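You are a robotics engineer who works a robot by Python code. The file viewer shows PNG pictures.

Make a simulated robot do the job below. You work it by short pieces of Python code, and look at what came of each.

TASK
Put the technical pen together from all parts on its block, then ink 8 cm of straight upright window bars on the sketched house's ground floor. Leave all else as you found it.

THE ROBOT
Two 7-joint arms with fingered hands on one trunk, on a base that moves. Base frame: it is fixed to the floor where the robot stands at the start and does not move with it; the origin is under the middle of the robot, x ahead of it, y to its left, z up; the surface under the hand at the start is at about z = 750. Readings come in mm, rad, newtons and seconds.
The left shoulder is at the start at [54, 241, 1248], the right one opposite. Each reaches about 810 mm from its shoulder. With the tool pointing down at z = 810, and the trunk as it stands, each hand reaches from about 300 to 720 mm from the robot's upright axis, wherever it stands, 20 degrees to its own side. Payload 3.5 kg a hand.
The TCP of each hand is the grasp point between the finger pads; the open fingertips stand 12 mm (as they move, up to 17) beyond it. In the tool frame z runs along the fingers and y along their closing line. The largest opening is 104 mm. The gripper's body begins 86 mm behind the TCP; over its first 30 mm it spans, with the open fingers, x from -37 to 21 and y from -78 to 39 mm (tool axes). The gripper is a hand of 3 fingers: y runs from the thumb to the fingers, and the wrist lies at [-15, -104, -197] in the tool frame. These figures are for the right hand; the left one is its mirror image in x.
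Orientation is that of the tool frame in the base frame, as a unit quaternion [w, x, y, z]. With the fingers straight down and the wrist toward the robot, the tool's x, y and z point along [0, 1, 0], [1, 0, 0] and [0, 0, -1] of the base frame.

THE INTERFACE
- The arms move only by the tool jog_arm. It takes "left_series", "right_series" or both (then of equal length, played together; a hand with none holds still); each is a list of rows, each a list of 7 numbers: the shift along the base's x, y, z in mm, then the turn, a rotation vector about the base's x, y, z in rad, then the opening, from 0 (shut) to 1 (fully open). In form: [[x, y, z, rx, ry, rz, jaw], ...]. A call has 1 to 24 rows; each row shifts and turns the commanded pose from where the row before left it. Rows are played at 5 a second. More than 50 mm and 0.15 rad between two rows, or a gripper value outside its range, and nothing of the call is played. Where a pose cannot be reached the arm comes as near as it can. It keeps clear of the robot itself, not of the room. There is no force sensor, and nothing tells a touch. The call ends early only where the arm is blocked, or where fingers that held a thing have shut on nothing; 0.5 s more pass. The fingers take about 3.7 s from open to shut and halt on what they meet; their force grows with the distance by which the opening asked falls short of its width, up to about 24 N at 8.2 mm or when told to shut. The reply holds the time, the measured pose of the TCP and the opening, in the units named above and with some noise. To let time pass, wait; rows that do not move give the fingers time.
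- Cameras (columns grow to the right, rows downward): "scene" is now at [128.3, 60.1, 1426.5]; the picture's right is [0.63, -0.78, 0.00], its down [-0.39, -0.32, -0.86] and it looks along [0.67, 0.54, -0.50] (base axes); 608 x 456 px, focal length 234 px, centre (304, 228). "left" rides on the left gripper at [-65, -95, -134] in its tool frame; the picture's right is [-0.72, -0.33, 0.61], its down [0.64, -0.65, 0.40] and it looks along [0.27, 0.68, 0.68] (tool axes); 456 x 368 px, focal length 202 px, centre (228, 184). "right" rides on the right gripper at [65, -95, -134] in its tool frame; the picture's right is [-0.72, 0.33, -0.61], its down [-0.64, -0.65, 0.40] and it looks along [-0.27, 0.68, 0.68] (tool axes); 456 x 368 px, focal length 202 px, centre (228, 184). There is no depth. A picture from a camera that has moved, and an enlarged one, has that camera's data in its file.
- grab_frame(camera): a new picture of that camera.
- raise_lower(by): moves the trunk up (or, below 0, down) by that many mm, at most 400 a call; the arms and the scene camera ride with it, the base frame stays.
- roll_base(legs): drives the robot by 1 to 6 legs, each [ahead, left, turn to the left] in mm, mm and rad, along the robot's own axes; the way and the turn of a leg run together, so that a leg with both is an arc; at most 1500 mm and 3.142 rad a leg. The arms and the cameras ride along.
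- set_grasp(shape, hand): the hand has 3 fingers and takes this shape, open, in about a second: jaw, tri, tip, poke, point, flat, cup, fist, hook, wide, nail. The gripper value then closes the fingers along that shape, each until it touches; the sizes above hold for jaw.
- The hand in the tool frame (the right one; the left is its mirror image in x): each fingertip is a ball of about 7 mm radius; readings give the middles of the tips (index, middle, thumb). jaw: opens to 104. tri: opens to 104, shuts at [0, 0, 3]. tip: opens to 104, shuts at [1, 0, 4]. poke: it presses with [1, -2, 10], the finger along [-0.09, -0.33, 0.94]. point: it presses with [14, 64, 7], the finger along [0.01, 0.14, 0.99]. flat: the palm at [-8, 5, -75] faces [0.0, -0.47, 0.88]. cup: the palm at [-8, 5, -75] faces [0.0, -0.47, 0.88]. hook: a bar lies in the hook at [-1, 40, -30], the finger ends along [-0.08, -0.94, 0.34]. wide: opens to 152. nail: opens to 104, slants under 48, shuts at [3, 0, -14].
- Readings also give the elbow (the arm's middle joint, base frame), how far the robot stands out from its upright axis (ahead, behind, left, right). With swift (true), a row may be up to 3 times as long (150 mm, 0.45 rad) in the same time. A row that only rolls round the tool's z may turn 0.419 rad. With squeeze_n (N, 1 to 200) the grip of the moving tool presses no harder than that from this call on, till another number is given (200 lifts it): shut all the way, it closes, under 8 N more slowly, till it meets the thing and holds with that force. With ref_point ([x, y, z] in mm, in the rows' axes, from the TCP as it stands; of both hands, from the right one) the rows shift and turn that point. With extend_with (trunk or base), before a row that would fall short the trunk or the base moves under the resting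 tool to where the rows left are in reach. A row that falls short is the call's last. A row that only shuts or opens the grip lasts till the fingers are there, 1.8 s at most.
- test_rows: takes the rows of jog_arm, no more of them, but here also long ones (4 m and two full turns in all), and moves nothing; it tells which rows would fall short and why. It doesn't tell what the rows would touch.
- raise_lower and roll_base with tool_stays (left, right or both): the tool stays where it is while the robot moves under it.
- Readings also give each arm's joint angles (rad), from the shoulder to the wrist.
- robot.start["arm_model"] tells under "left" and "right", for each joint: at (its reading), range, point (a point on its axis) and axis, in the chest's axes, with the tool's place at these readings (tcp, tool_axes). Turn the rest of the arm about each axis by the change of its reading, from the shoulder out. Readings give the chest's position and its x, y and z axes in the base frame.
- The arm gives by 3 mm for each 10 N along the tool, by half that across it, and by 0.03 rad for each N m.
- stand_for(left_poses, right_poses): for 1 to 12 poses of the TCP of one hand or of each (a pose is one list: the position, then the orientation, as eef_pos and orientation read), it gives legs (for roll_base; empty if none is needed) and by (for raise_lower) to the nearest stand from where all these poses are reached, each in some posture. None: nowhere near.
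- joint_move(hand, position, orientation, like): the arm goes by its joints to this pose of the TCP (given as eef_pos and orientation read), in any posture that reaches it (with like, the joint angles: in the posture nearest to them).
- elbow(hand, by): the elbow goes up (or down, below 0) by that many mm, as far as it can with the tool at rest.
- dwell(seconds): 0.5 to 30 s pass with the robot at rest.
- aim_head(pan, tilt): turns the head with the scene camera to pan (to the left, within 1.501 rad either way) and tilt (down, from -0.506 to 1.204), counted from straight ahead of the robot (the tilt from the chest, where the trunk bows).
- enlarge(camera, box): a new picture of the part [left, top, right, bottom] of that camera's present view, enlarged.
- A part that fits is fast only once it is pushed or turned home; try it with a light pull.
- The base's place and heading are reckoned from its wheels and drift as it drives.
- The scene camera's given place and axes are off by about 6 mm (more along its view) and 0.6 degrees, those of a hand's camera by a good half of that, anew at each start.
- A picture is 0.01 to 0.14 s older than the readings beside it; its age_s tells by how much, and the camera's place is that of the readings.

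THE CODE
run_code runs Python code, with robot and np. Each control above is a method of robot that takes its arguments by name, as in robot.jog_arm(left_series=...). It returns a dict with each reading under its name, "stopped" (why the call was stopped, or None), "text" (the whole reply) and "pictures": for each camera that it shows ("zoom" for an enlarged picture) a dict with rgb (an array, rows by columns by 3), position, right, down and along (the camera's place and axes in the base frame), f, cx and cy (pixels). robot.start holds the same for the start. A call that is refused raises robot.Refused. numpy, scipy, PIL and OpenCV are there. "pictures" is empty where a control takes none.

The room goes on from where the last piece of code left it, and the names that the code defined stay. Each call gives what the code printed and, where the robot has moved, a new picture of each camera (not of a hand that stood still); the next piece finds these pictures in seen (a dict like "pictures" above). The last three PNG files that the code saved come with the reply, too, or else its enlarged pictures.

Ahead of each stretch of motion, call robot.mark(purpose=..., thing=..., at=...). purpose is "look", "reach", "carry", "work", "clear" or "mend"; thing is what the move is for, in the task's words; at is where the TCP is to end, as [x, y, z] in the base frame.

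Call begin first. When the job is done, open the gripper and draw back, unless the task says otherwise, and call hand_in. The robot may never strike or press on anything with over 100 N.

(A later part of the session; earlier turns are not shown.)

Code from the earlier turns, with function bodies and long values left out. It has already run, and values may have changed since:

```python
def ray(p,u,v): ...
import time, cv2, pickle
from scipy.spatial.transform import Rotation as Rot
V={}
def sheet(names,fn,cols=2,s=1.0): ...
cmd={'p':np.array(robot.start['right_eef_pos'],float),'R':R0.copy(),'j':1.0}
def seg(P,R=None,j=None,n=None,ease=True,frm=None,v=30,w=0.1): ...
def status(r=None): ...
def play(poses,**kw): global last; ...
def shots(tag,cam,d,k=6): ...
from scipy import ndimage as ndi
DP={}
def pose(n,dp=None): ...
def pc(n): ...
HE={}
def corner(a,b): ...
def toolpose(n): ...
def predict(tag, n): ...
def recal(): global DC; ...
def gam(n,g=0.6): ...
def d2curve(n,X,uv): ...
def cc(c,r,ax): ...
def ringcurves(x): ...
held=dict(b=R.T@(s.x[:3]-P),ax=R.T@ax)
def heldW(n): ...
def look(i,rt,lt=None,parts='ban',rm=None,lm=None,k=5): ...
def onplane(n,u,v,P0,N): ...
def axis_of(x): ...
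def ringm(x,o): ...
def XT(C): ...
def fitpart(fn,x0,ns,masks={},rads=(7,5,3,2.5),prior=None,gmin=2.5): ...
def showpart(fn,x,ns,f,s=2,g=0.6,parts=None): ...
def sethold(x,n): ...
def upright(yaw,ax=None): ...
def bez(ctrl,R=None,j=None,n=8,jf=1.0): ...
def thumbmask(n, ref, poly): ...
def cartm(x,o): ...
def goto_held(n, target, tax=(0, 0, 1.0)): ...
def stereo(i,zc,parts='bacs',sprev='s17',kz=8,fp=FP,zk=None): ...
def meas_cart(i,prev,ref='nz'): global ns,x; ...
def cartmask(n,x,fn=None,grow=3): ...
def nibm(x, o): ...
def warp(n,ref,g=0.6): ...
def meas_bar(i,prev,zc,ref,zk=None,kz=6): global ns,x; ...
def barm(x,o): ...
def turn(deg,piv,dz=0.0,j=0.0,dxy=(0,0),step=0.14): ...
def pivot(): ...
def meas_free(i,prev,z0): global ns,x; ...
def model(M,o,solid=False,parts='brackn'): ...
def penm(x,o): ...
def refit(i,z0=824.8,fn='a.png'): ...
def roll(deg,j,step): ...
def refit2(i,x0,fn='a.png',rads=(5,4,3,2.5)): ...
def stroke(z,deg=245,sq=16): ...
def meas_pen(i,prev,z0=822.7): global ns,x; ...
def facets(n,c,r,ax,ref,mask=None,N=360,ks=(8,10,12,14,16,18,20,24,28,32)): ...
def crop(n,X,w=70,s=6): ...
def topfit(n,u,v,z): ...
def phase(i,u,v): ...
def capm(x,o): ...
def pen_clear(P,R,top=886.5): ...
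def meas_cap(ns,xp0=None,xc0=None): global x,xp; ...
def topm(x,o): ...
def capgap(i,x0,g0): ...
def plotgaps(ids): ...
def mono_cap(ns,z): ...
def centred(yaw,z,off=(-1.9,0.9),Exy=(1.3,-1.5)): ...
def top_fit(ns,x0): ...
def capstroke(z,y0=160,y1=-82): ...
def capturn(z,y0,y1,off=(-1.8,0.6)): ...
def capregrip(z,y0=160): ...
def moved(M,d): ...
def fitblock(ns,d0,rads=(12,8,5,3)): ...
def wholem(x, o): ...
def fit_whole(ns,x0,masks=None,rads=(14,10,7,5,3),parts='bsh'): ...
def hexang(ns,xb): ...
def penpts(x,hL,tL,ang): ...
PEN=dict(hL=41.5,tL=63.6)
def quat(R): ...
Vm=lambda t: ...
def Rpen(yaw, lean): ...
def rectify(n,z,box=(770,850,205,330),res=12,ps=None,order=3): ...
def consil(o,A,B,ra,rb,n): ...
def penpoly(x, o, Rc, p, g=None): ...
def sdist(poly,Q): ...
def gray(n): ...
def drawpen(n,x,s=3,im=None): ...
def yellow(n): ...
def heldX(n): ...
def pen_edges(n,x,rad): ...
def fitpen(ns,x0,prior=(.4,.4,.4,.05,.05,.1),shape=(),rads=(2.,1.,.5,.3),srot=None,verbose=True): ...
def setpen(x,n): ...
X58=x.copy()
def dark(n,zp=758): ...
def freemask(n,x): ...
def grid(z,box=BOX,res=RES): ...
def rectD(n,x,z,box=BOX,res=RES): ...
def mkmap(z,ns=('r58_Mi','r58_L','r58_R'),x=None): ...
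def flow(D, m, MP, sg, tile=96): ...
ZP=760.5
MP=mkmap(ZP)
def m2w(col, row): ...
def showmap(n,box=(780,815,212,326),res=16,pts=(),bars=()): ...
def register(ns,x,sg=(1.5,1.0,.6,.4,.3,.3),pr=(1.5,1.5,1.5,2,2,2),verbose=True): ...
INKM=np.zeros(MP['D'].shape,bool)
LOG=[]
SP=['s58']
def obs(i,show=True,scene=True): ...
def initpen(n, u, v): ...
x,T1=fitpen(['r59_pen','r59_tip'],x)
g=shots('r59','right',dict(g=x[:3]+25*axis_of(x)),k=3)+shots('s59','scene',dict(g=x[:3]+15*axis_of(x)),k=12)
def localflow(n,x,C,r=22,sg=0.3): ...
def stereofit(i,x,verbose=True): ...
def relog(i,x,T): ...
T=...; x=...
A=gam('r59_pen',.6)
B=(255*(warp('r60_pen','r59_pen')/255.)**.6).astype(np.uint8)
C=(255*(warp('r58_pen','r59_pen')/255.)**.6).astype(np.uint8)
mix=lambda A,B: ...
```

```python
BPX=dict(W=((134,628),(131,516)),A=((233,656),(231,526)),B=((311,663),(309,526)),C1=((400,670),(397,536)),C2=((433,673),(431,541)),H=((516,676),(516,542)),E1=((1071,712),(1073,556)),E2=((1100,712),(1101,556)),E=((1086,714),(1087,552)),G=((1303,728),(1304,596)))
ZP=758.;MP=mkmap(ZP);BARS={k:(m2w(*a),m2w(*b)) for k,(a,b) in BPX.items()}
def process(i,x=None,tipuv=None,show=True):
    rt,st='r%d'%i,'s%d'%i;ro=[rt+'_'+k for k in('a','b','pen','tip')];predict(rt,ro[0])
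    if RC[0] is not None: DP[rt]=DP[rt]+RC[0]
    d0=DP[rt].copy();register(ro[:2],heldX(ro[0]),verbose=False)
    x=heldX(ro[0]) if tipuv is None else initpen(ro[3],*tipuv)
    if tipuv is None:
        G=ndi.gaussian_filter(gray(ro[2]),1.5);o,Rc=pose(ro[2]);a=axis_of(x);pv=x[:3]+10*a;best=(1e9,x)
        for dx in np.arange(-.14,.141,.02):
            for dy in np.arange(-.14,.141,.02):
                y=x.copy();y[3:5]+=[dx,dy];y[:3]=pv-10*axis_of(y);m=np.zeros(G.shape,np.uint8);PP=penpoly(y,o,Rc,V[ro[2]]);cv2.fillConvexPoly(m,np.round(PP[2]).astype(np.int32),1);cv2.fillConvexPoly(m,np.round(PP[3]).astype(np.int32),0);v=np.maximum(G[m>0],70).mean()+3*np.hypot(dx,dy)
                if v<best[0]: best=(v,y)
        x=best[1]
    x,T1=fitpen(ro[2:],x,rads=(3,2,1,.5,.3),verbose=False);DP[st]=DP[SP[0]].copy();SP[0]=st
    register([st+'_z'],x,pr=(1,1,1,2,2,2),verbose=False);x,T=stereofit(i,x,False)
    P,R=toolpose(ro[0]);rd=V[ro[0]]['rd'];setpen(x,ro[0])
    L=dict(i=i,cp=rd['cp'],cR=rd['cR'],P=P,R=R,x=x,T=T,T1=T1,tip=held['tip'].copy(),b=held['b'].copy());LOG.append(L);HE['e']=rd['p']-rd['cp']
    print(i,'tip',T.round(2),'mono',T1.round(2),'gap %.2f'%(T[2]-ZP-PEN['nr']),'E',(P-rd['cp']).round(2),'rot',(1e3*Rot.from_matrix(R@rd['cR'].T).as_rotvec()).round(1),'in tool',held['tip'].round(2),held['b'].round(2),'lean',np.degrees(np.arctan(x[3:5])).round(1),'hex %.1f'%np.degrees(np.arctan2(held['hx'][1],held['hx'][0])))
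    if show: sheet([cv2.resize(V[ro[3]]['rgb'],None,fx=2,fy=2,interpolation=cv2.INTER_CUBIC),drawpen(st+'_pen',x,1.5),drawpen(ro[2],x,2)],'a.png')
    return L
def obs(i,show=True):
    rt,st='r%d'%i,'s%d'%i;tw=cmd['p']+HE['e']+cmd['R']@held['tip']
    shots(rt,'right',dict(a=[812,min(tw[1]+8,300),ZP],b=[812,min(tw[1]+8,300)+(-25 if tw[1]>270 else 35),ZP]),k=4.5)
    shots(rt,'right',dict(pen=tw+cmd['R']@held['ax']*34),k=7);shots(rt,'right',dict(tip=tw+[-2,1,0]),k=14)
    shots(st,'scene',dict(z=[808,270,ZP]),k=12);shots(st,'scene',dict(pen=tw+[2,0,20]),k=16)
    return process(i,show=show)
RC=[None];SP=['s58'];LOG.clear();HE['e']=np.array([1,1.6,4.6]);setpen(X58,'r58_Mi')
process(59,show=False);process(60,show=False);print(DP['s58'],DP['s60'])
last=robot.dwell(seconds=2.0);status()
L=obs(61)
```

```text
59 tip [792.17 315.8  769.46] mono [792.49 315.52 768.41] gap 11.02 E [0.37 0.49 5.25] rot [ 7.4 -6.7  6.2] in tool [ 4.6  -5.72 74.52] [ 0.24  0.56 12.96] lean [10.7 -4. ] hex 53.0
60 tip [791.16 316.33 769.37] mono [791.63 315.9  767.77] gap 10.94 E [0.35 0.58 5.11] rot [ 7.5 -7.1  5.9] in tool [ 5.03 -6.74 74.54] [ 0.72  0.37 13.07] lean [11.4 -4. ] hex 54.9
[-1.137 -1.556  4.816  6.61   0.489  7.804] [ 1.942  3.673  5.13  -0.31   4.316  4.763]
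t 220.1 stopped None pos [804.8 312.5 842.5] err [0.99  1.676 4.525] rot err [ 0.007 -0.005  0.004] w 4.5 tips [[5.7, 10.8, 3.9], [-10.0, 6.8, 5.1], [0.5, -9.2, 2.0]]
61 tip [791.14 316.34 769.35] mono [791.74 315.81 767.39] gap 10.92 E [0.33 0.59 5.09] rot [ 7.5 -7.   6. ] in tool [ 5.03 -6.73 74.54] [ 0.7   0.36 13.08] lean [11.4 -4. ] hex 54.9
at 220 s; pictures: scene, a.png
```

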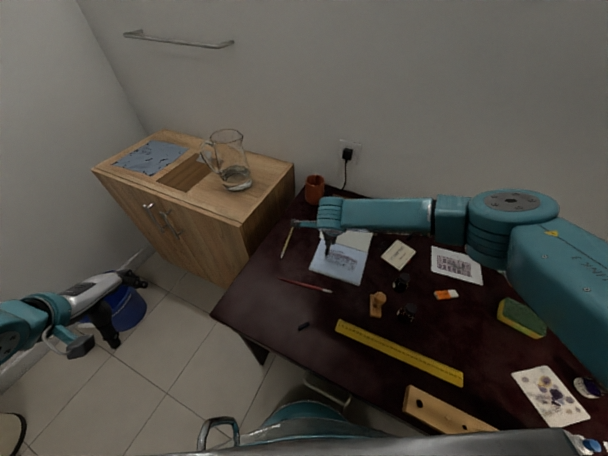

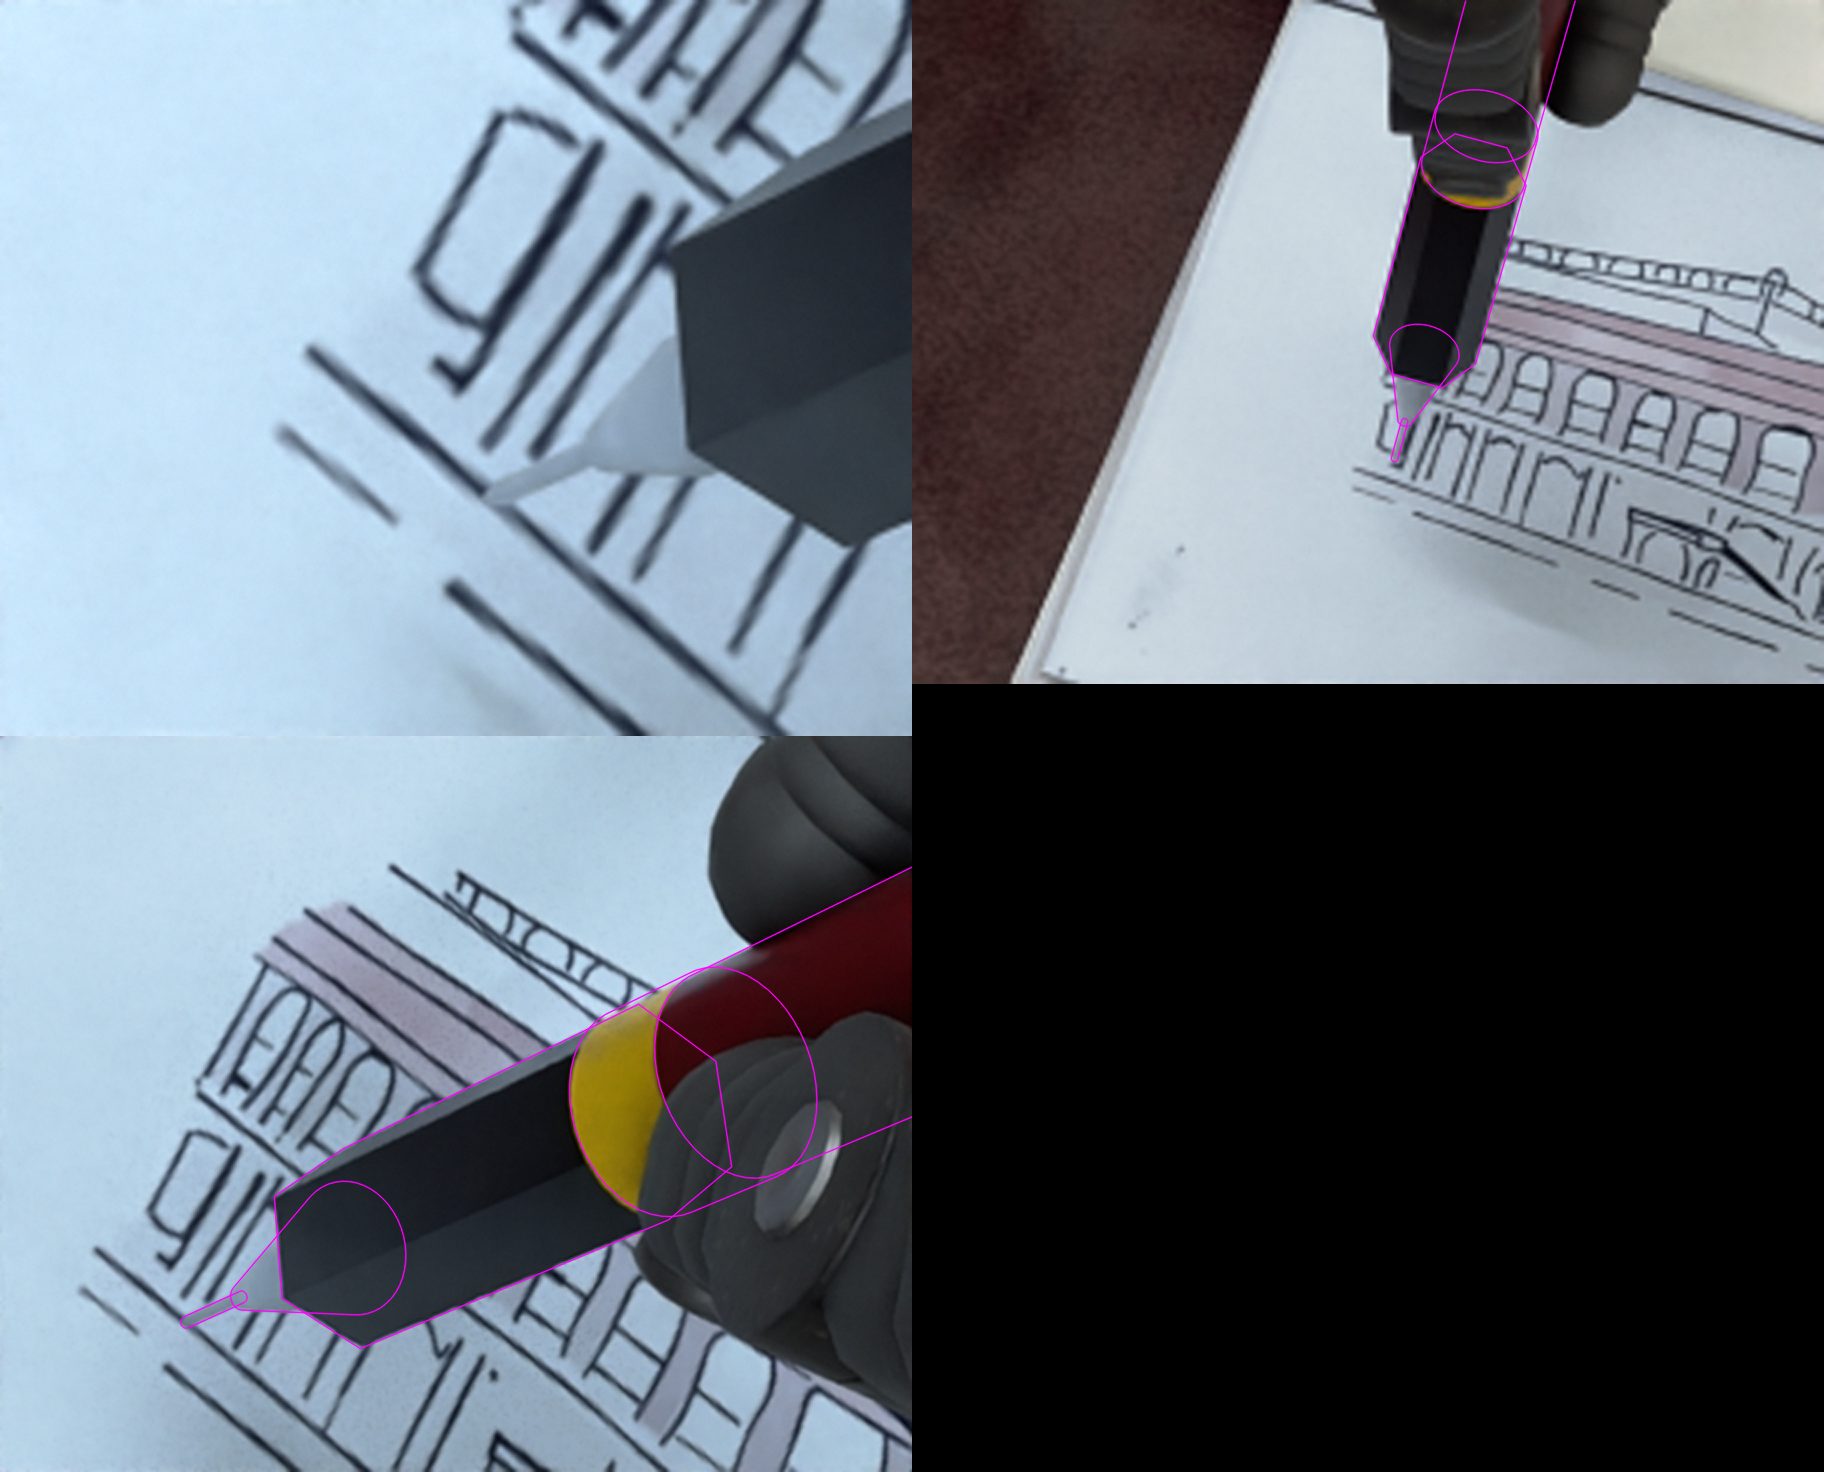

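```python
def tipcmd(T,Rtrue=None,L=None,tip=None):
    L=L or LOG[-1];tip=L['tip'] if tip is None else tip;dR=L['R']@L['cR'].T;Rtrue=L['R'] if Rtrue is None else Rtrue
    return np.array(T,float)-Rtrue@tip-(L['P']-L['cp']),dR.T@Rtrue
ZT=ZP+PEN['nr'];RW=Rpen(0,8)
Pn,Rn_=tipcmd([BARS['A'][0][0]-0.6,BARS['A'][0][1],ZT+2.5],RW);print(Pn-cmd['p'])
robot.mark(purpose="work",thing="window bars on the ground floor",at=[float(v) for v in Pn+HE['e']+[12,0,-3]])
play(bez([Pn+[-0.3,0,5],Pn],R=Rn_,j=0.0,n=5))
L=obs(62)
```

```text
[-0.808 -0.612 -7.613]
t 221.6 stopped None pos [803.4 312.7 835.4] err [0.398 2.488 5.038] rot err [ 0.001 -0.007  0.004] w 4.6 tips [[5.7, 10.8, 3.9], [-11.1, 6.6, 3.8], [-0.5, -10.8, 3.4]]
62 tip [796.54 307.79 761.21] mono [796.97 307.36 760.07] gap 2.78 E [0.29 1.34 5.35] rot [ 2.4 -7.8  5. ] in tool [ 1.87 -4.93 74.72] [ 0.25  0.06 12.91] lean [6.  2.8] hex 54.9
at 222 s; pictures: scene, right, a.png
```

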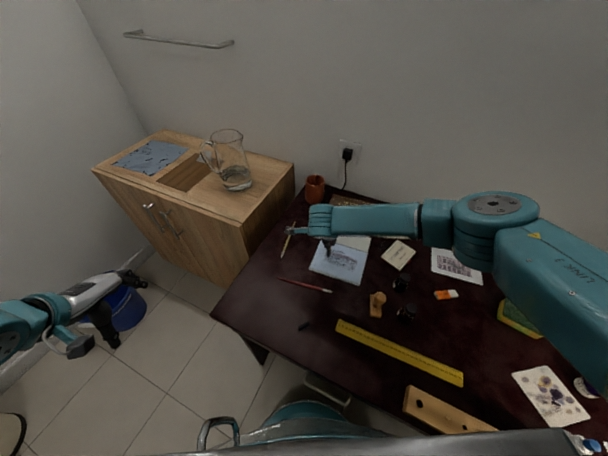

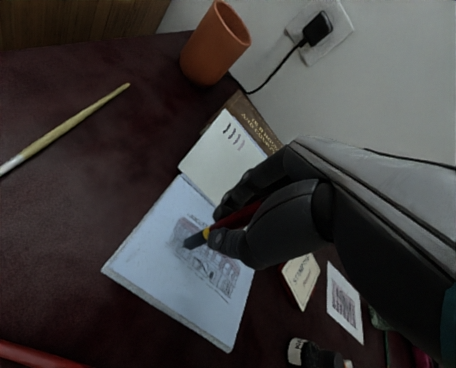

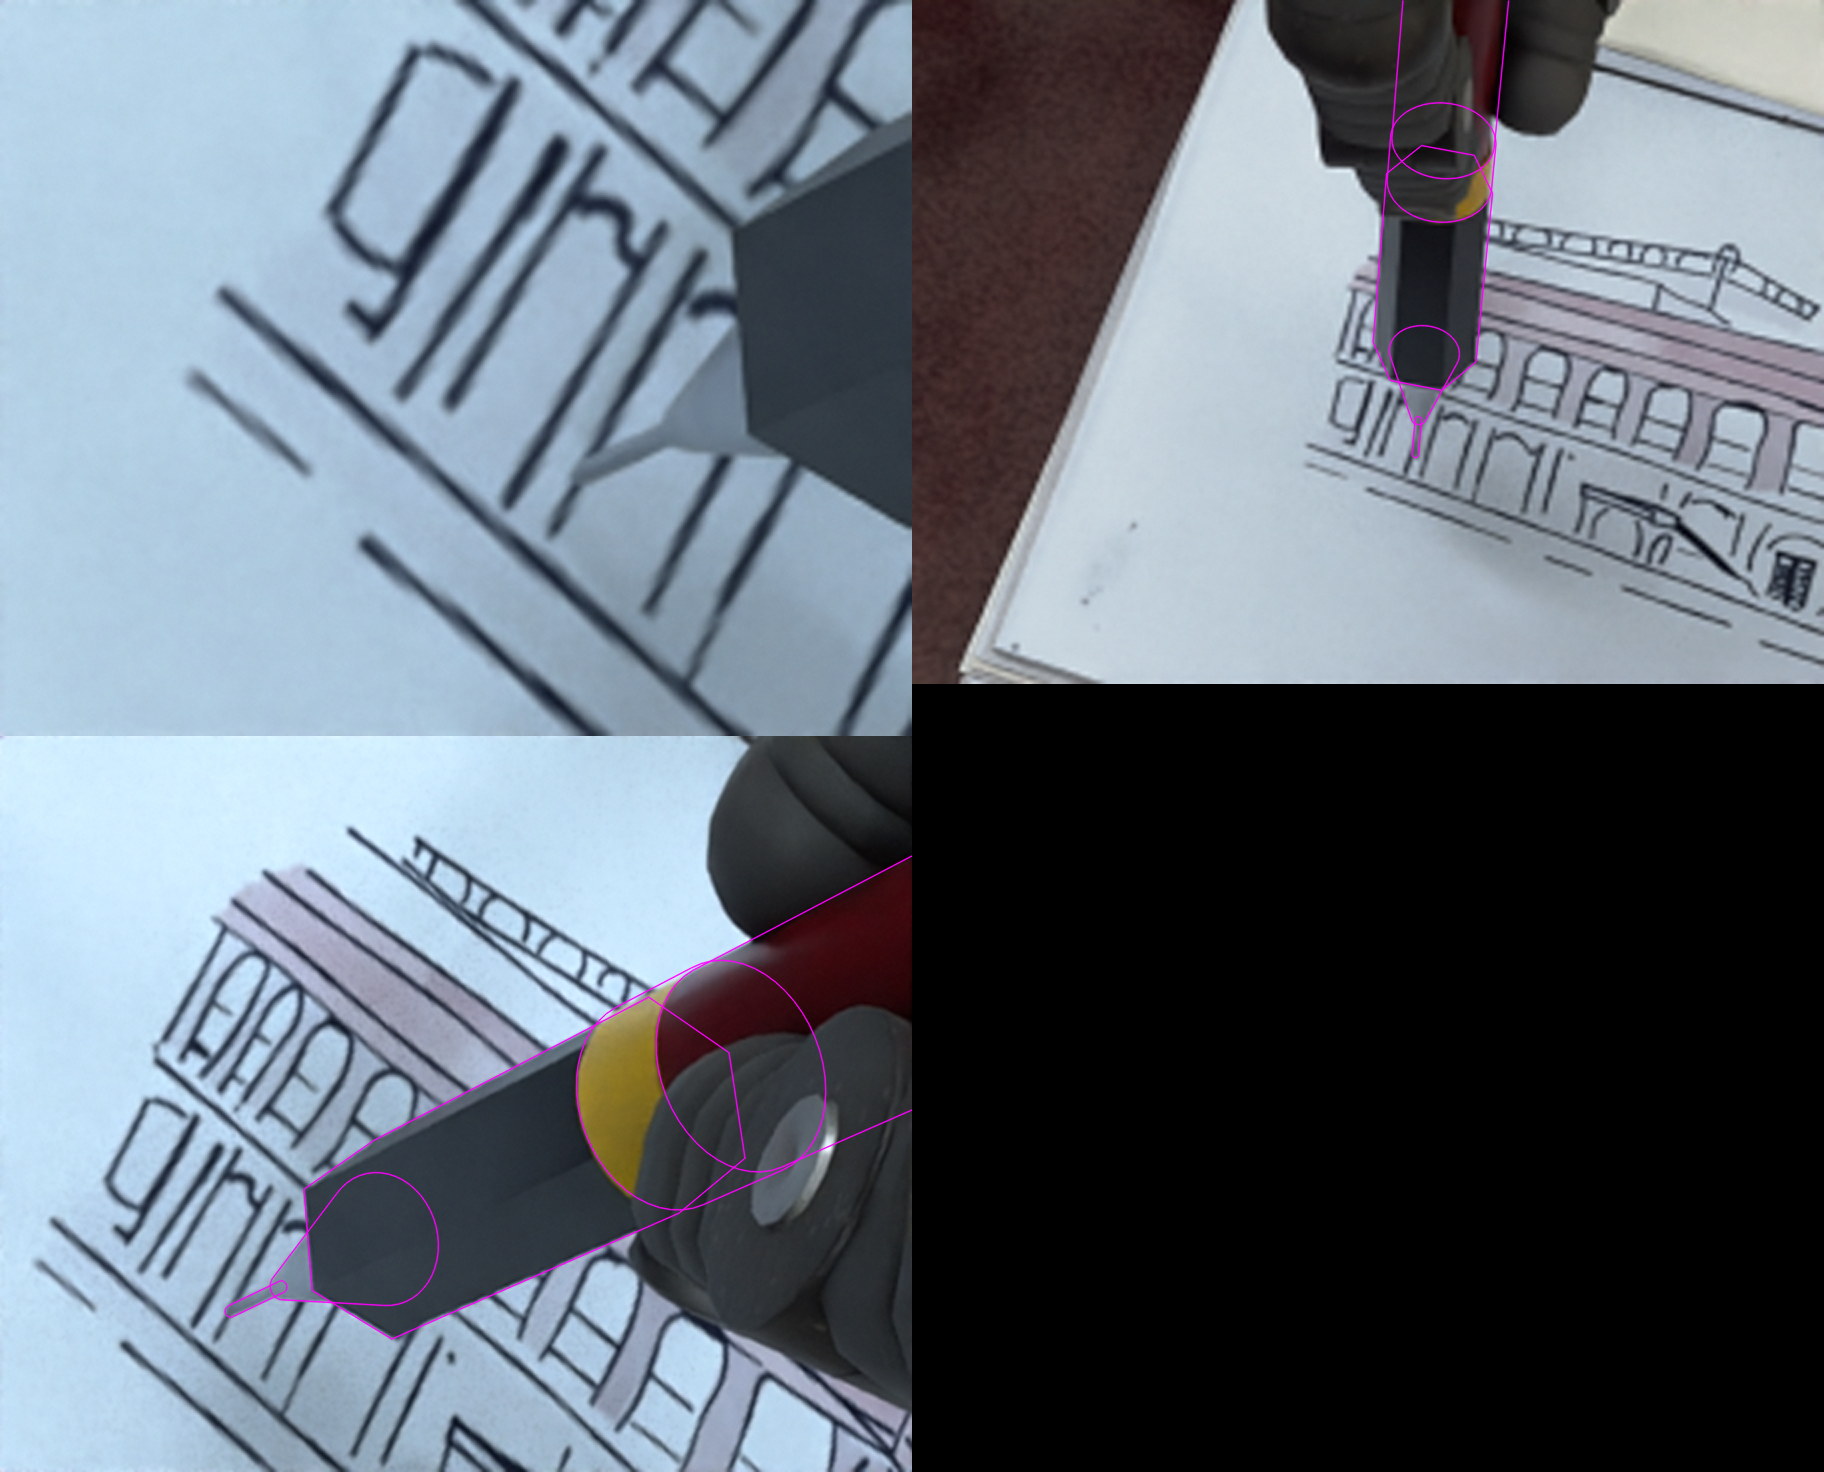

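```python
print(last['text'])
last=robot.dwell(seconds=0.7);status()
L=obs(63,show=False)
last=robot.dwell(seconds=1.0);status()
L=obs(64,show=False)
```

```text
time: 221.6
left_eef_pos: [424.0, 629.2, 943.5]
left_orientation: [0.0, 0.555, 0.832, 0.0]
left_grip_width: 103.6
left_shape: jaw
left_fingertips: [[-6.0, 58.2, 3.1], [11.1, 59.6, 4.4], [-1.0, -59.8, 2.0]]
left_joint angles: [-0.363, 0.791, 0.323, 2.505, 0.641, -1.382, 0.463]
left_elbow: [59.7, 605.7, 1051.5]
right_eef_pos: [803.4, 312.7, 835.4]
right_orientation: [0.018, 0.707, 0.706, -0.036]
right_grip_width: 4.6
right_shape: jaw
right_fingertips: [[5.7, 10.8, 3.9], [-11.1, 6.6, 3.8], [-0.5, -10.8, 3.4]]
right_joint angles: [1.365, 0.208, -1.852, 1.253, 0.723, -1.274, 1.731]
right_elbow: [663.1, 58.7, 1151.6]
right joints allow a turn about the tool's z of: [0.873, -1.047]
trunk travel left (down, up): [-344.0, 410.0]
robot x, y, heading: [247.3, 182.6, 0.391]
stands out: [611.0, 240.0, 538.0, 348.0]
chest position: [276.7, 198.3, 1249.8]
chest axes: [[0.9198, 0.3807, -0.0951], [-0.3824, 0.924, -0.0001], [0.0878, 0.0364, 0.9955]]
head pan, tilt: [-0.051, 0.852]
t 222.3 stopped None pos [803.5 312.4 835.4] err [0.498 2.188 5.038] rot err [ 0.001 -0.007  0.004] w 4.6 tips [[5.7, 10.8, 3.9], [-11.1, 6.6, 3.8], [-0.5, -10.8, 3.4]]
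63 tip [796.61 307.46 761.24] mono [796.9  307.17 760.44] gap 2.80 E [0.39 0.99 5.34] rot [ 2.4 -7.4  4.7] in tool [ 1.87 -4.94 74.68] [ 0.27  0.04 12.88] lean [6.  2.8] hex 54.8
t 223.3 stopped None pos [803.6 312.3 835.4] err [0.598 2.088 5.038] rot err [ 0.001 -0.007  0.004] w 4.6 tips [[5.7, 10.8, 3.9], [-11.1, 6.6, 3.8], [-0.5, -10.8, 3.4]]
64 tip [796.64 307.41 761.23] mono [797.06 306.99 760.1 ] gap 2.80 E [0.43 0.95 5.35] rot [ 2.4 -7.4  4.6] in tool [ 1.87 -4.94 74.69] [ 0.27  0.05 12.89] lean [6.  2.8] hex 54.8
at 223 s; pictures: scene, 839_zoom.png, 841_zoom.png, 843_zoom.png
```

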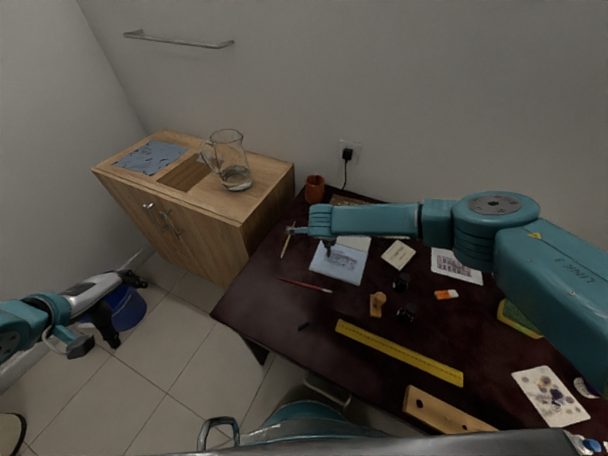

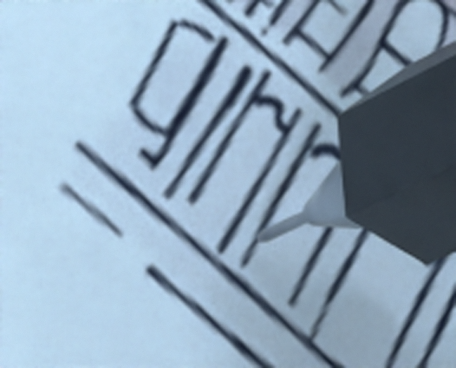

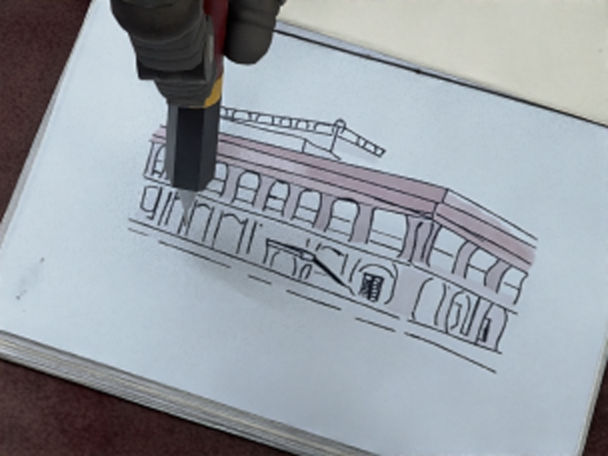

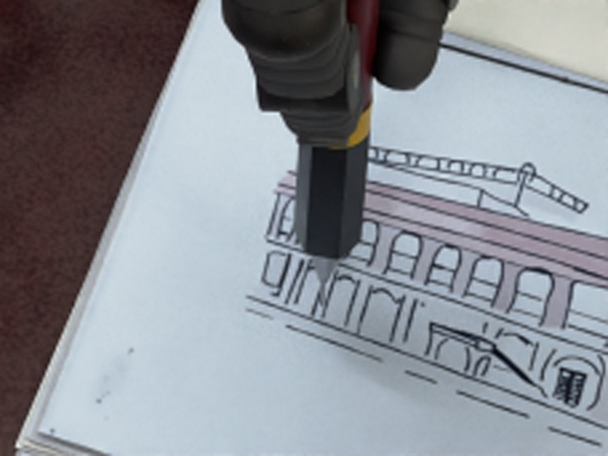

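```python
RW=Rpen(0,7)
Pn,Rn_=tipcmd([BARS['A'][0][0]-0.8,BARS['A'][0][1],ZT+2.2],RW);print(Pn-cmd['p'],BARS['A'])
play(seg(Pn,Rn_,0.0,n=4))
L=obs(65)
```

```text
[-0.851 -0.509 -0.632] (array([795.333, 310.583, 758.   ]), array([806.167, 310.75 , 758.   ]))
t 224.2 stopped None pos [803.1 309.5 833.5] err [ 0.949 -0.202  3.77 ] rot err [ 0.    -0.004  0.004] w 4.6 tips [[5.7, 10.8, 3.9], [-11.1, 6.6, 3.8], [-0.5, -10.8, 3.4]]
65 tip [795.15 309.4  760.21] mono [795.86 308.77 758.16] gap 1.78 E [ 1.04 -0.23  5.18] rot [ 1.6 -7.5  4.5] in tool [ 1.94 -4.93 74.94] [ 0.14  0.18 13.15] lean [ 7.1 -0.1] hex 55.1
at 224 s; pictures: scene, a.png
```

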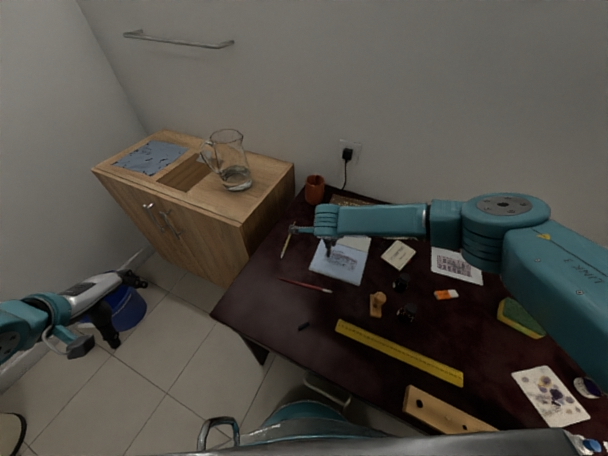

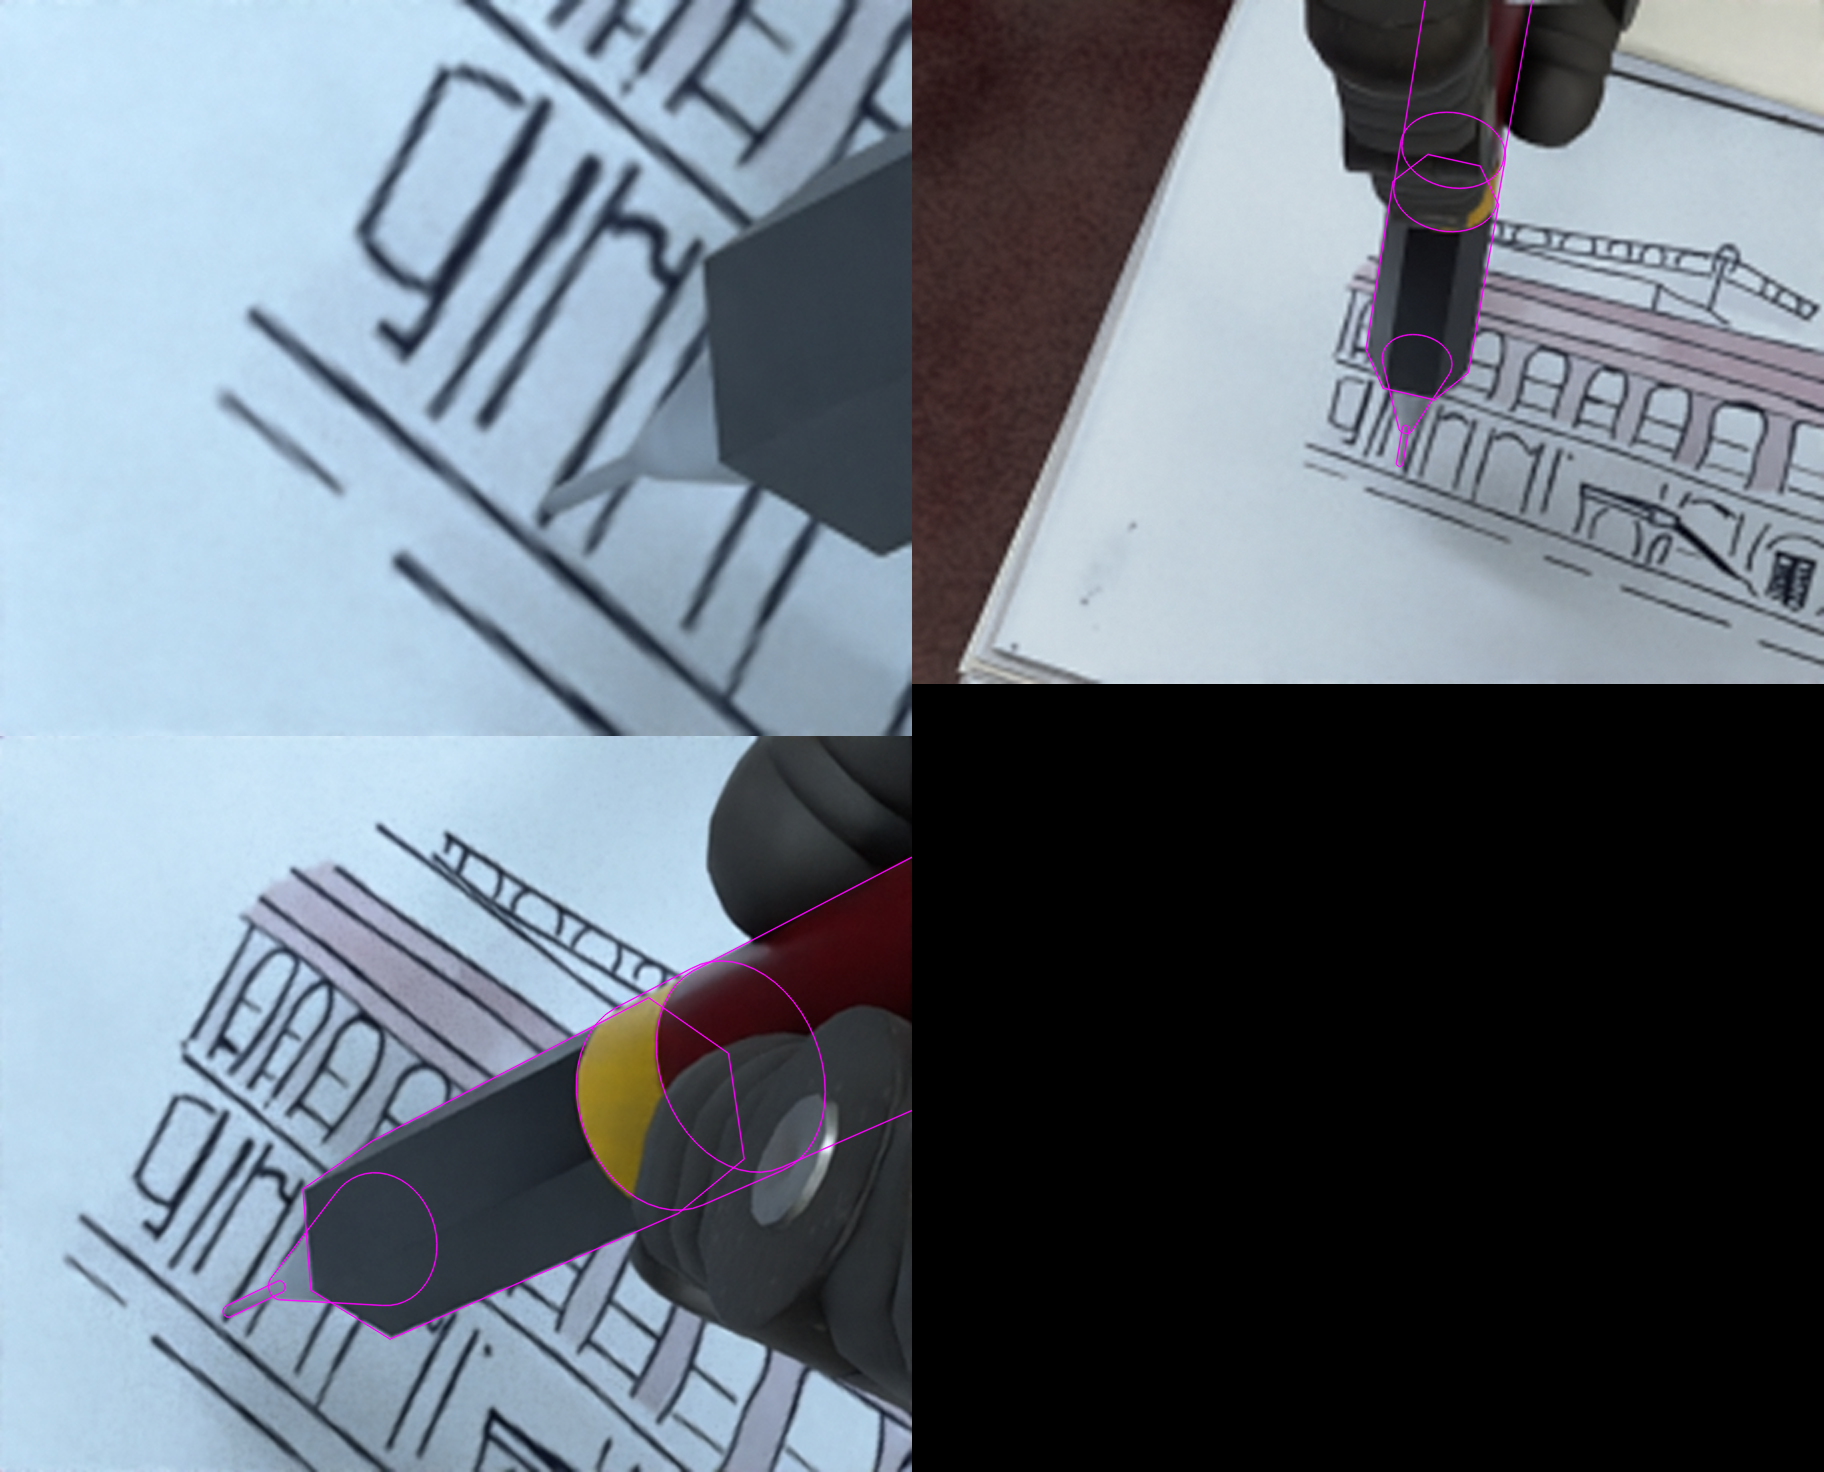

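```python
def rel(ds,**kw):
    p0=cmd['p'].copy();return play([(p0+np.array(d,float),cmd['R'],0.0) for d in ds],**kw)
rel([(0,0.6,-0.6),(0.1,0.9,-1.5),(0.2,0.9,-2.1)])
L=obs(66)
```

```text
t 224.9 stopped None pos [802.4 311.1 831.5] err [0.049 0.498 3.87 ] rot err [ 0.    -0.004  0.005] w 4.4 tips [[5.7, 10.8, 3.9], [-11.1, 6.6, 3.8], [-0.5, -10.8, 3.4]]
66 tip [794.57 310.42 758.67] mono [795.28 309.78 756.49] gap 0.24 E [0.26 0.03 5.61] rot [ 2.6 -6.7  5.8] in tool [ 1.73 -4.87 74.82] [ 0.1   0.18 13.03] lean [ 7.1 -0. ] hex 54.9
at 225 s; pictures: scene, a.png
```

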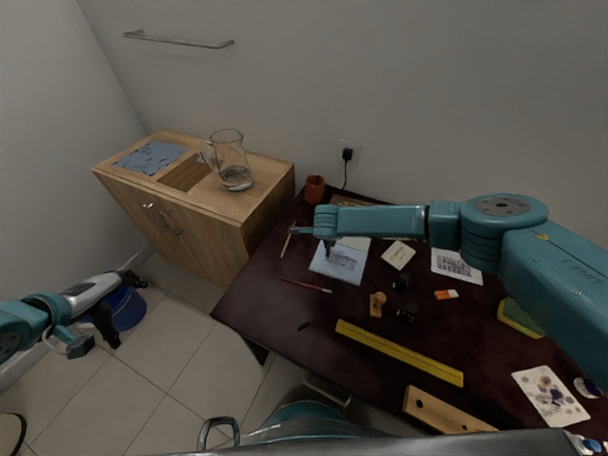

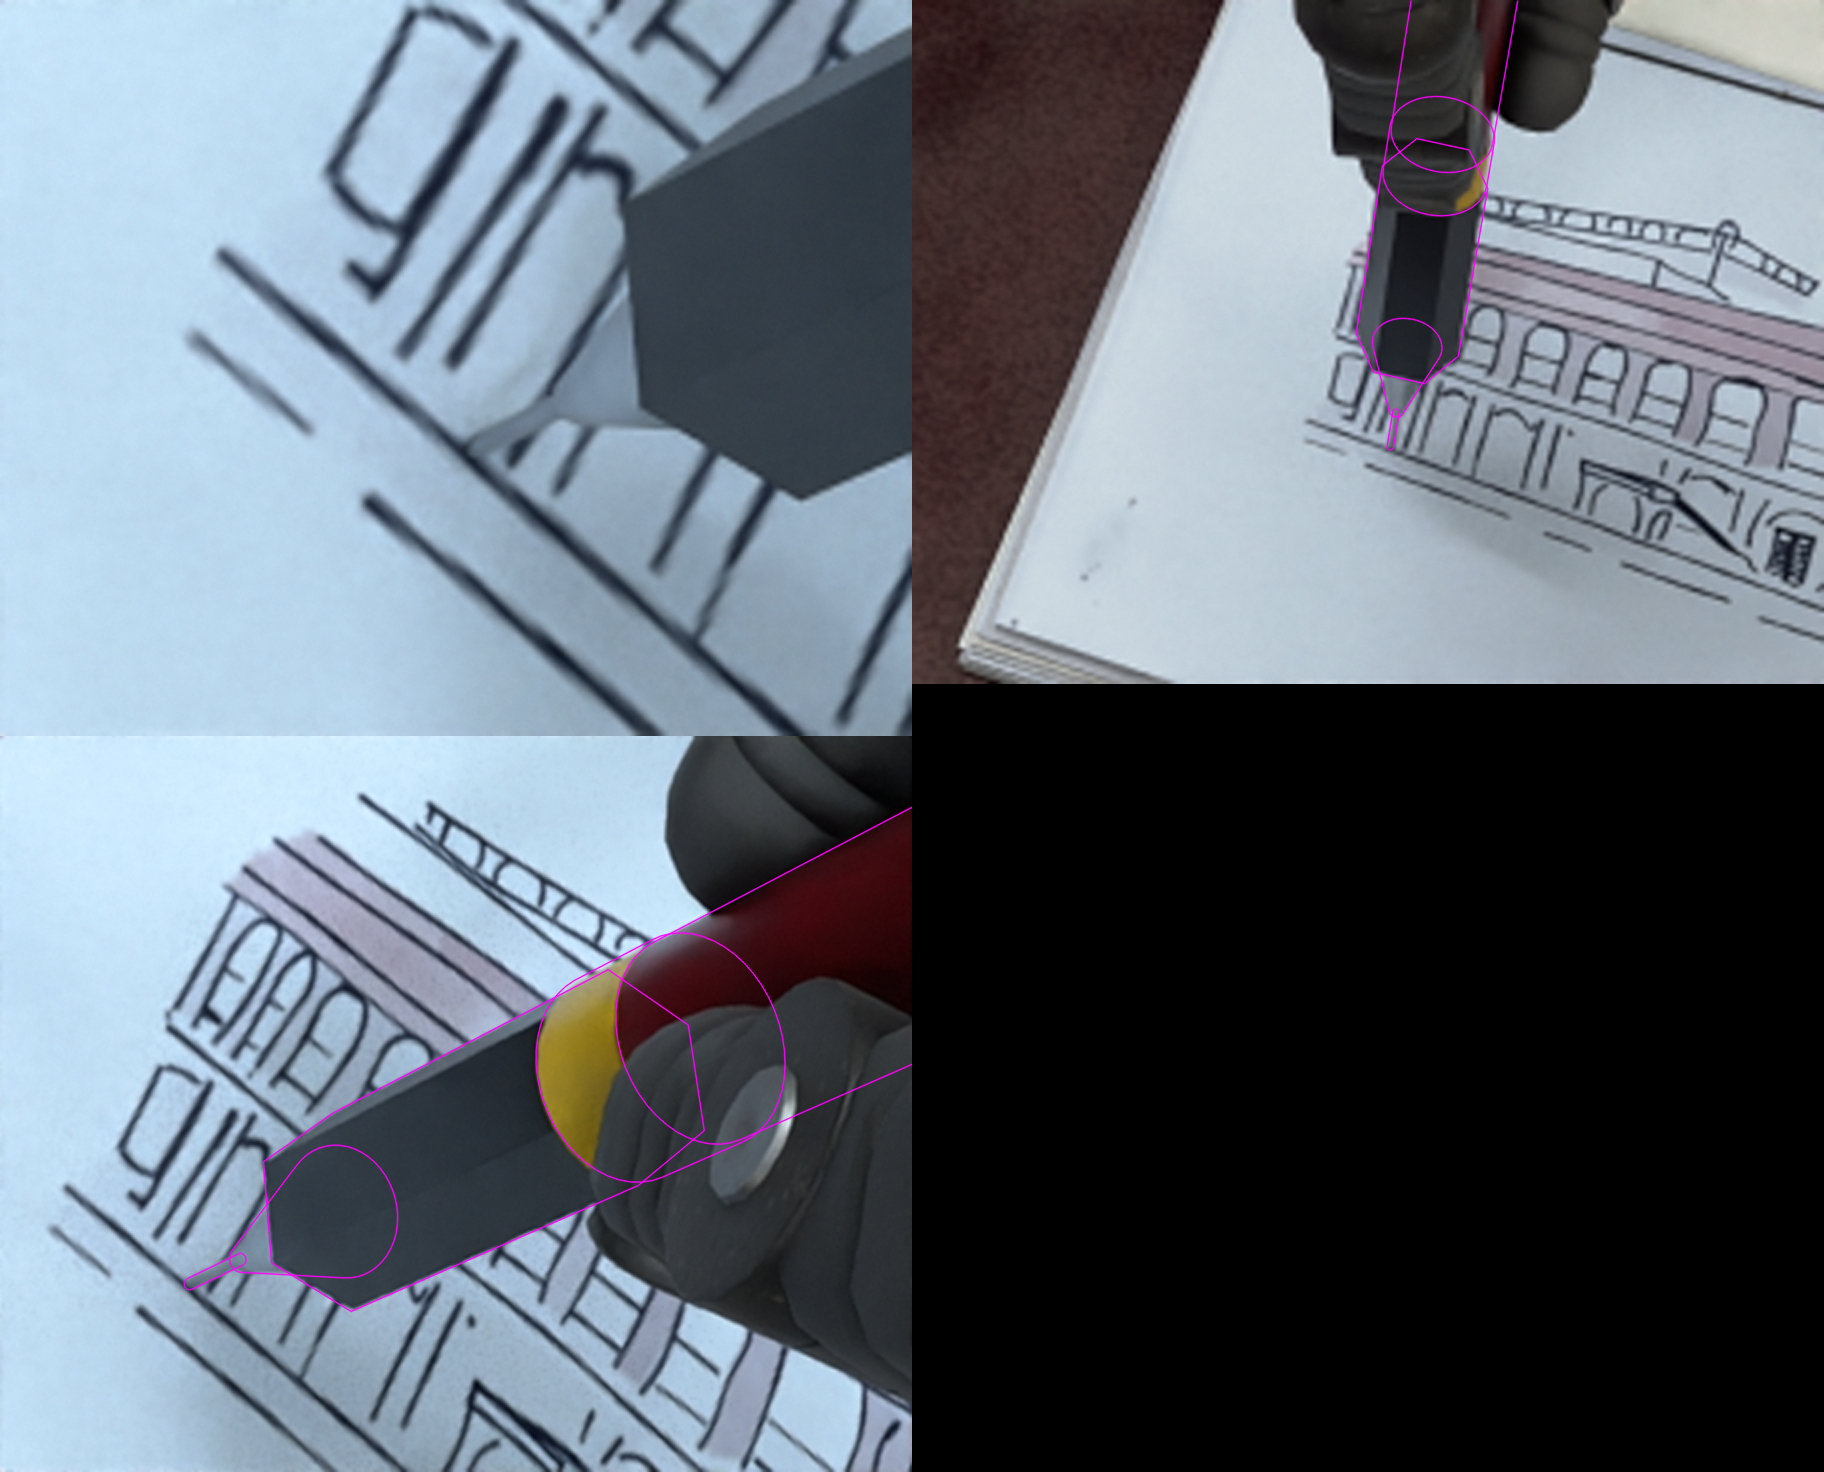

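```python
rel([(0.8,0,-0.3),(2,0,-0.6),(3.5,0.05,-0.6),(5,0.1,-0.6),(6,0.1,-0.6)])
L=obs(67)
```

```text
t 226.3 stopped None pos [810.5 311.7 832.1] err [2.149 0.998 5.07 ] rot err [ 0.003 -0.004  0.004] w 3.7 tips [[5.7, 10.8, 3.9], [-11.1, 6.6, 3.8], [0.5, -10.4, 3.4]]
67 tip [796.35 310.68 758.65] mono [796.82 310.22 757.15] gap 0.21 E [0.62 0.07 5.71] rot [ 3.  -5.6  5.8] in tool [ 1.82 -9.39 74.55] [-0.13 -0.16 13.24] lean [11.1 -0.4] hex 52.4
at 226 s; pictures: scene, right, a.png
```

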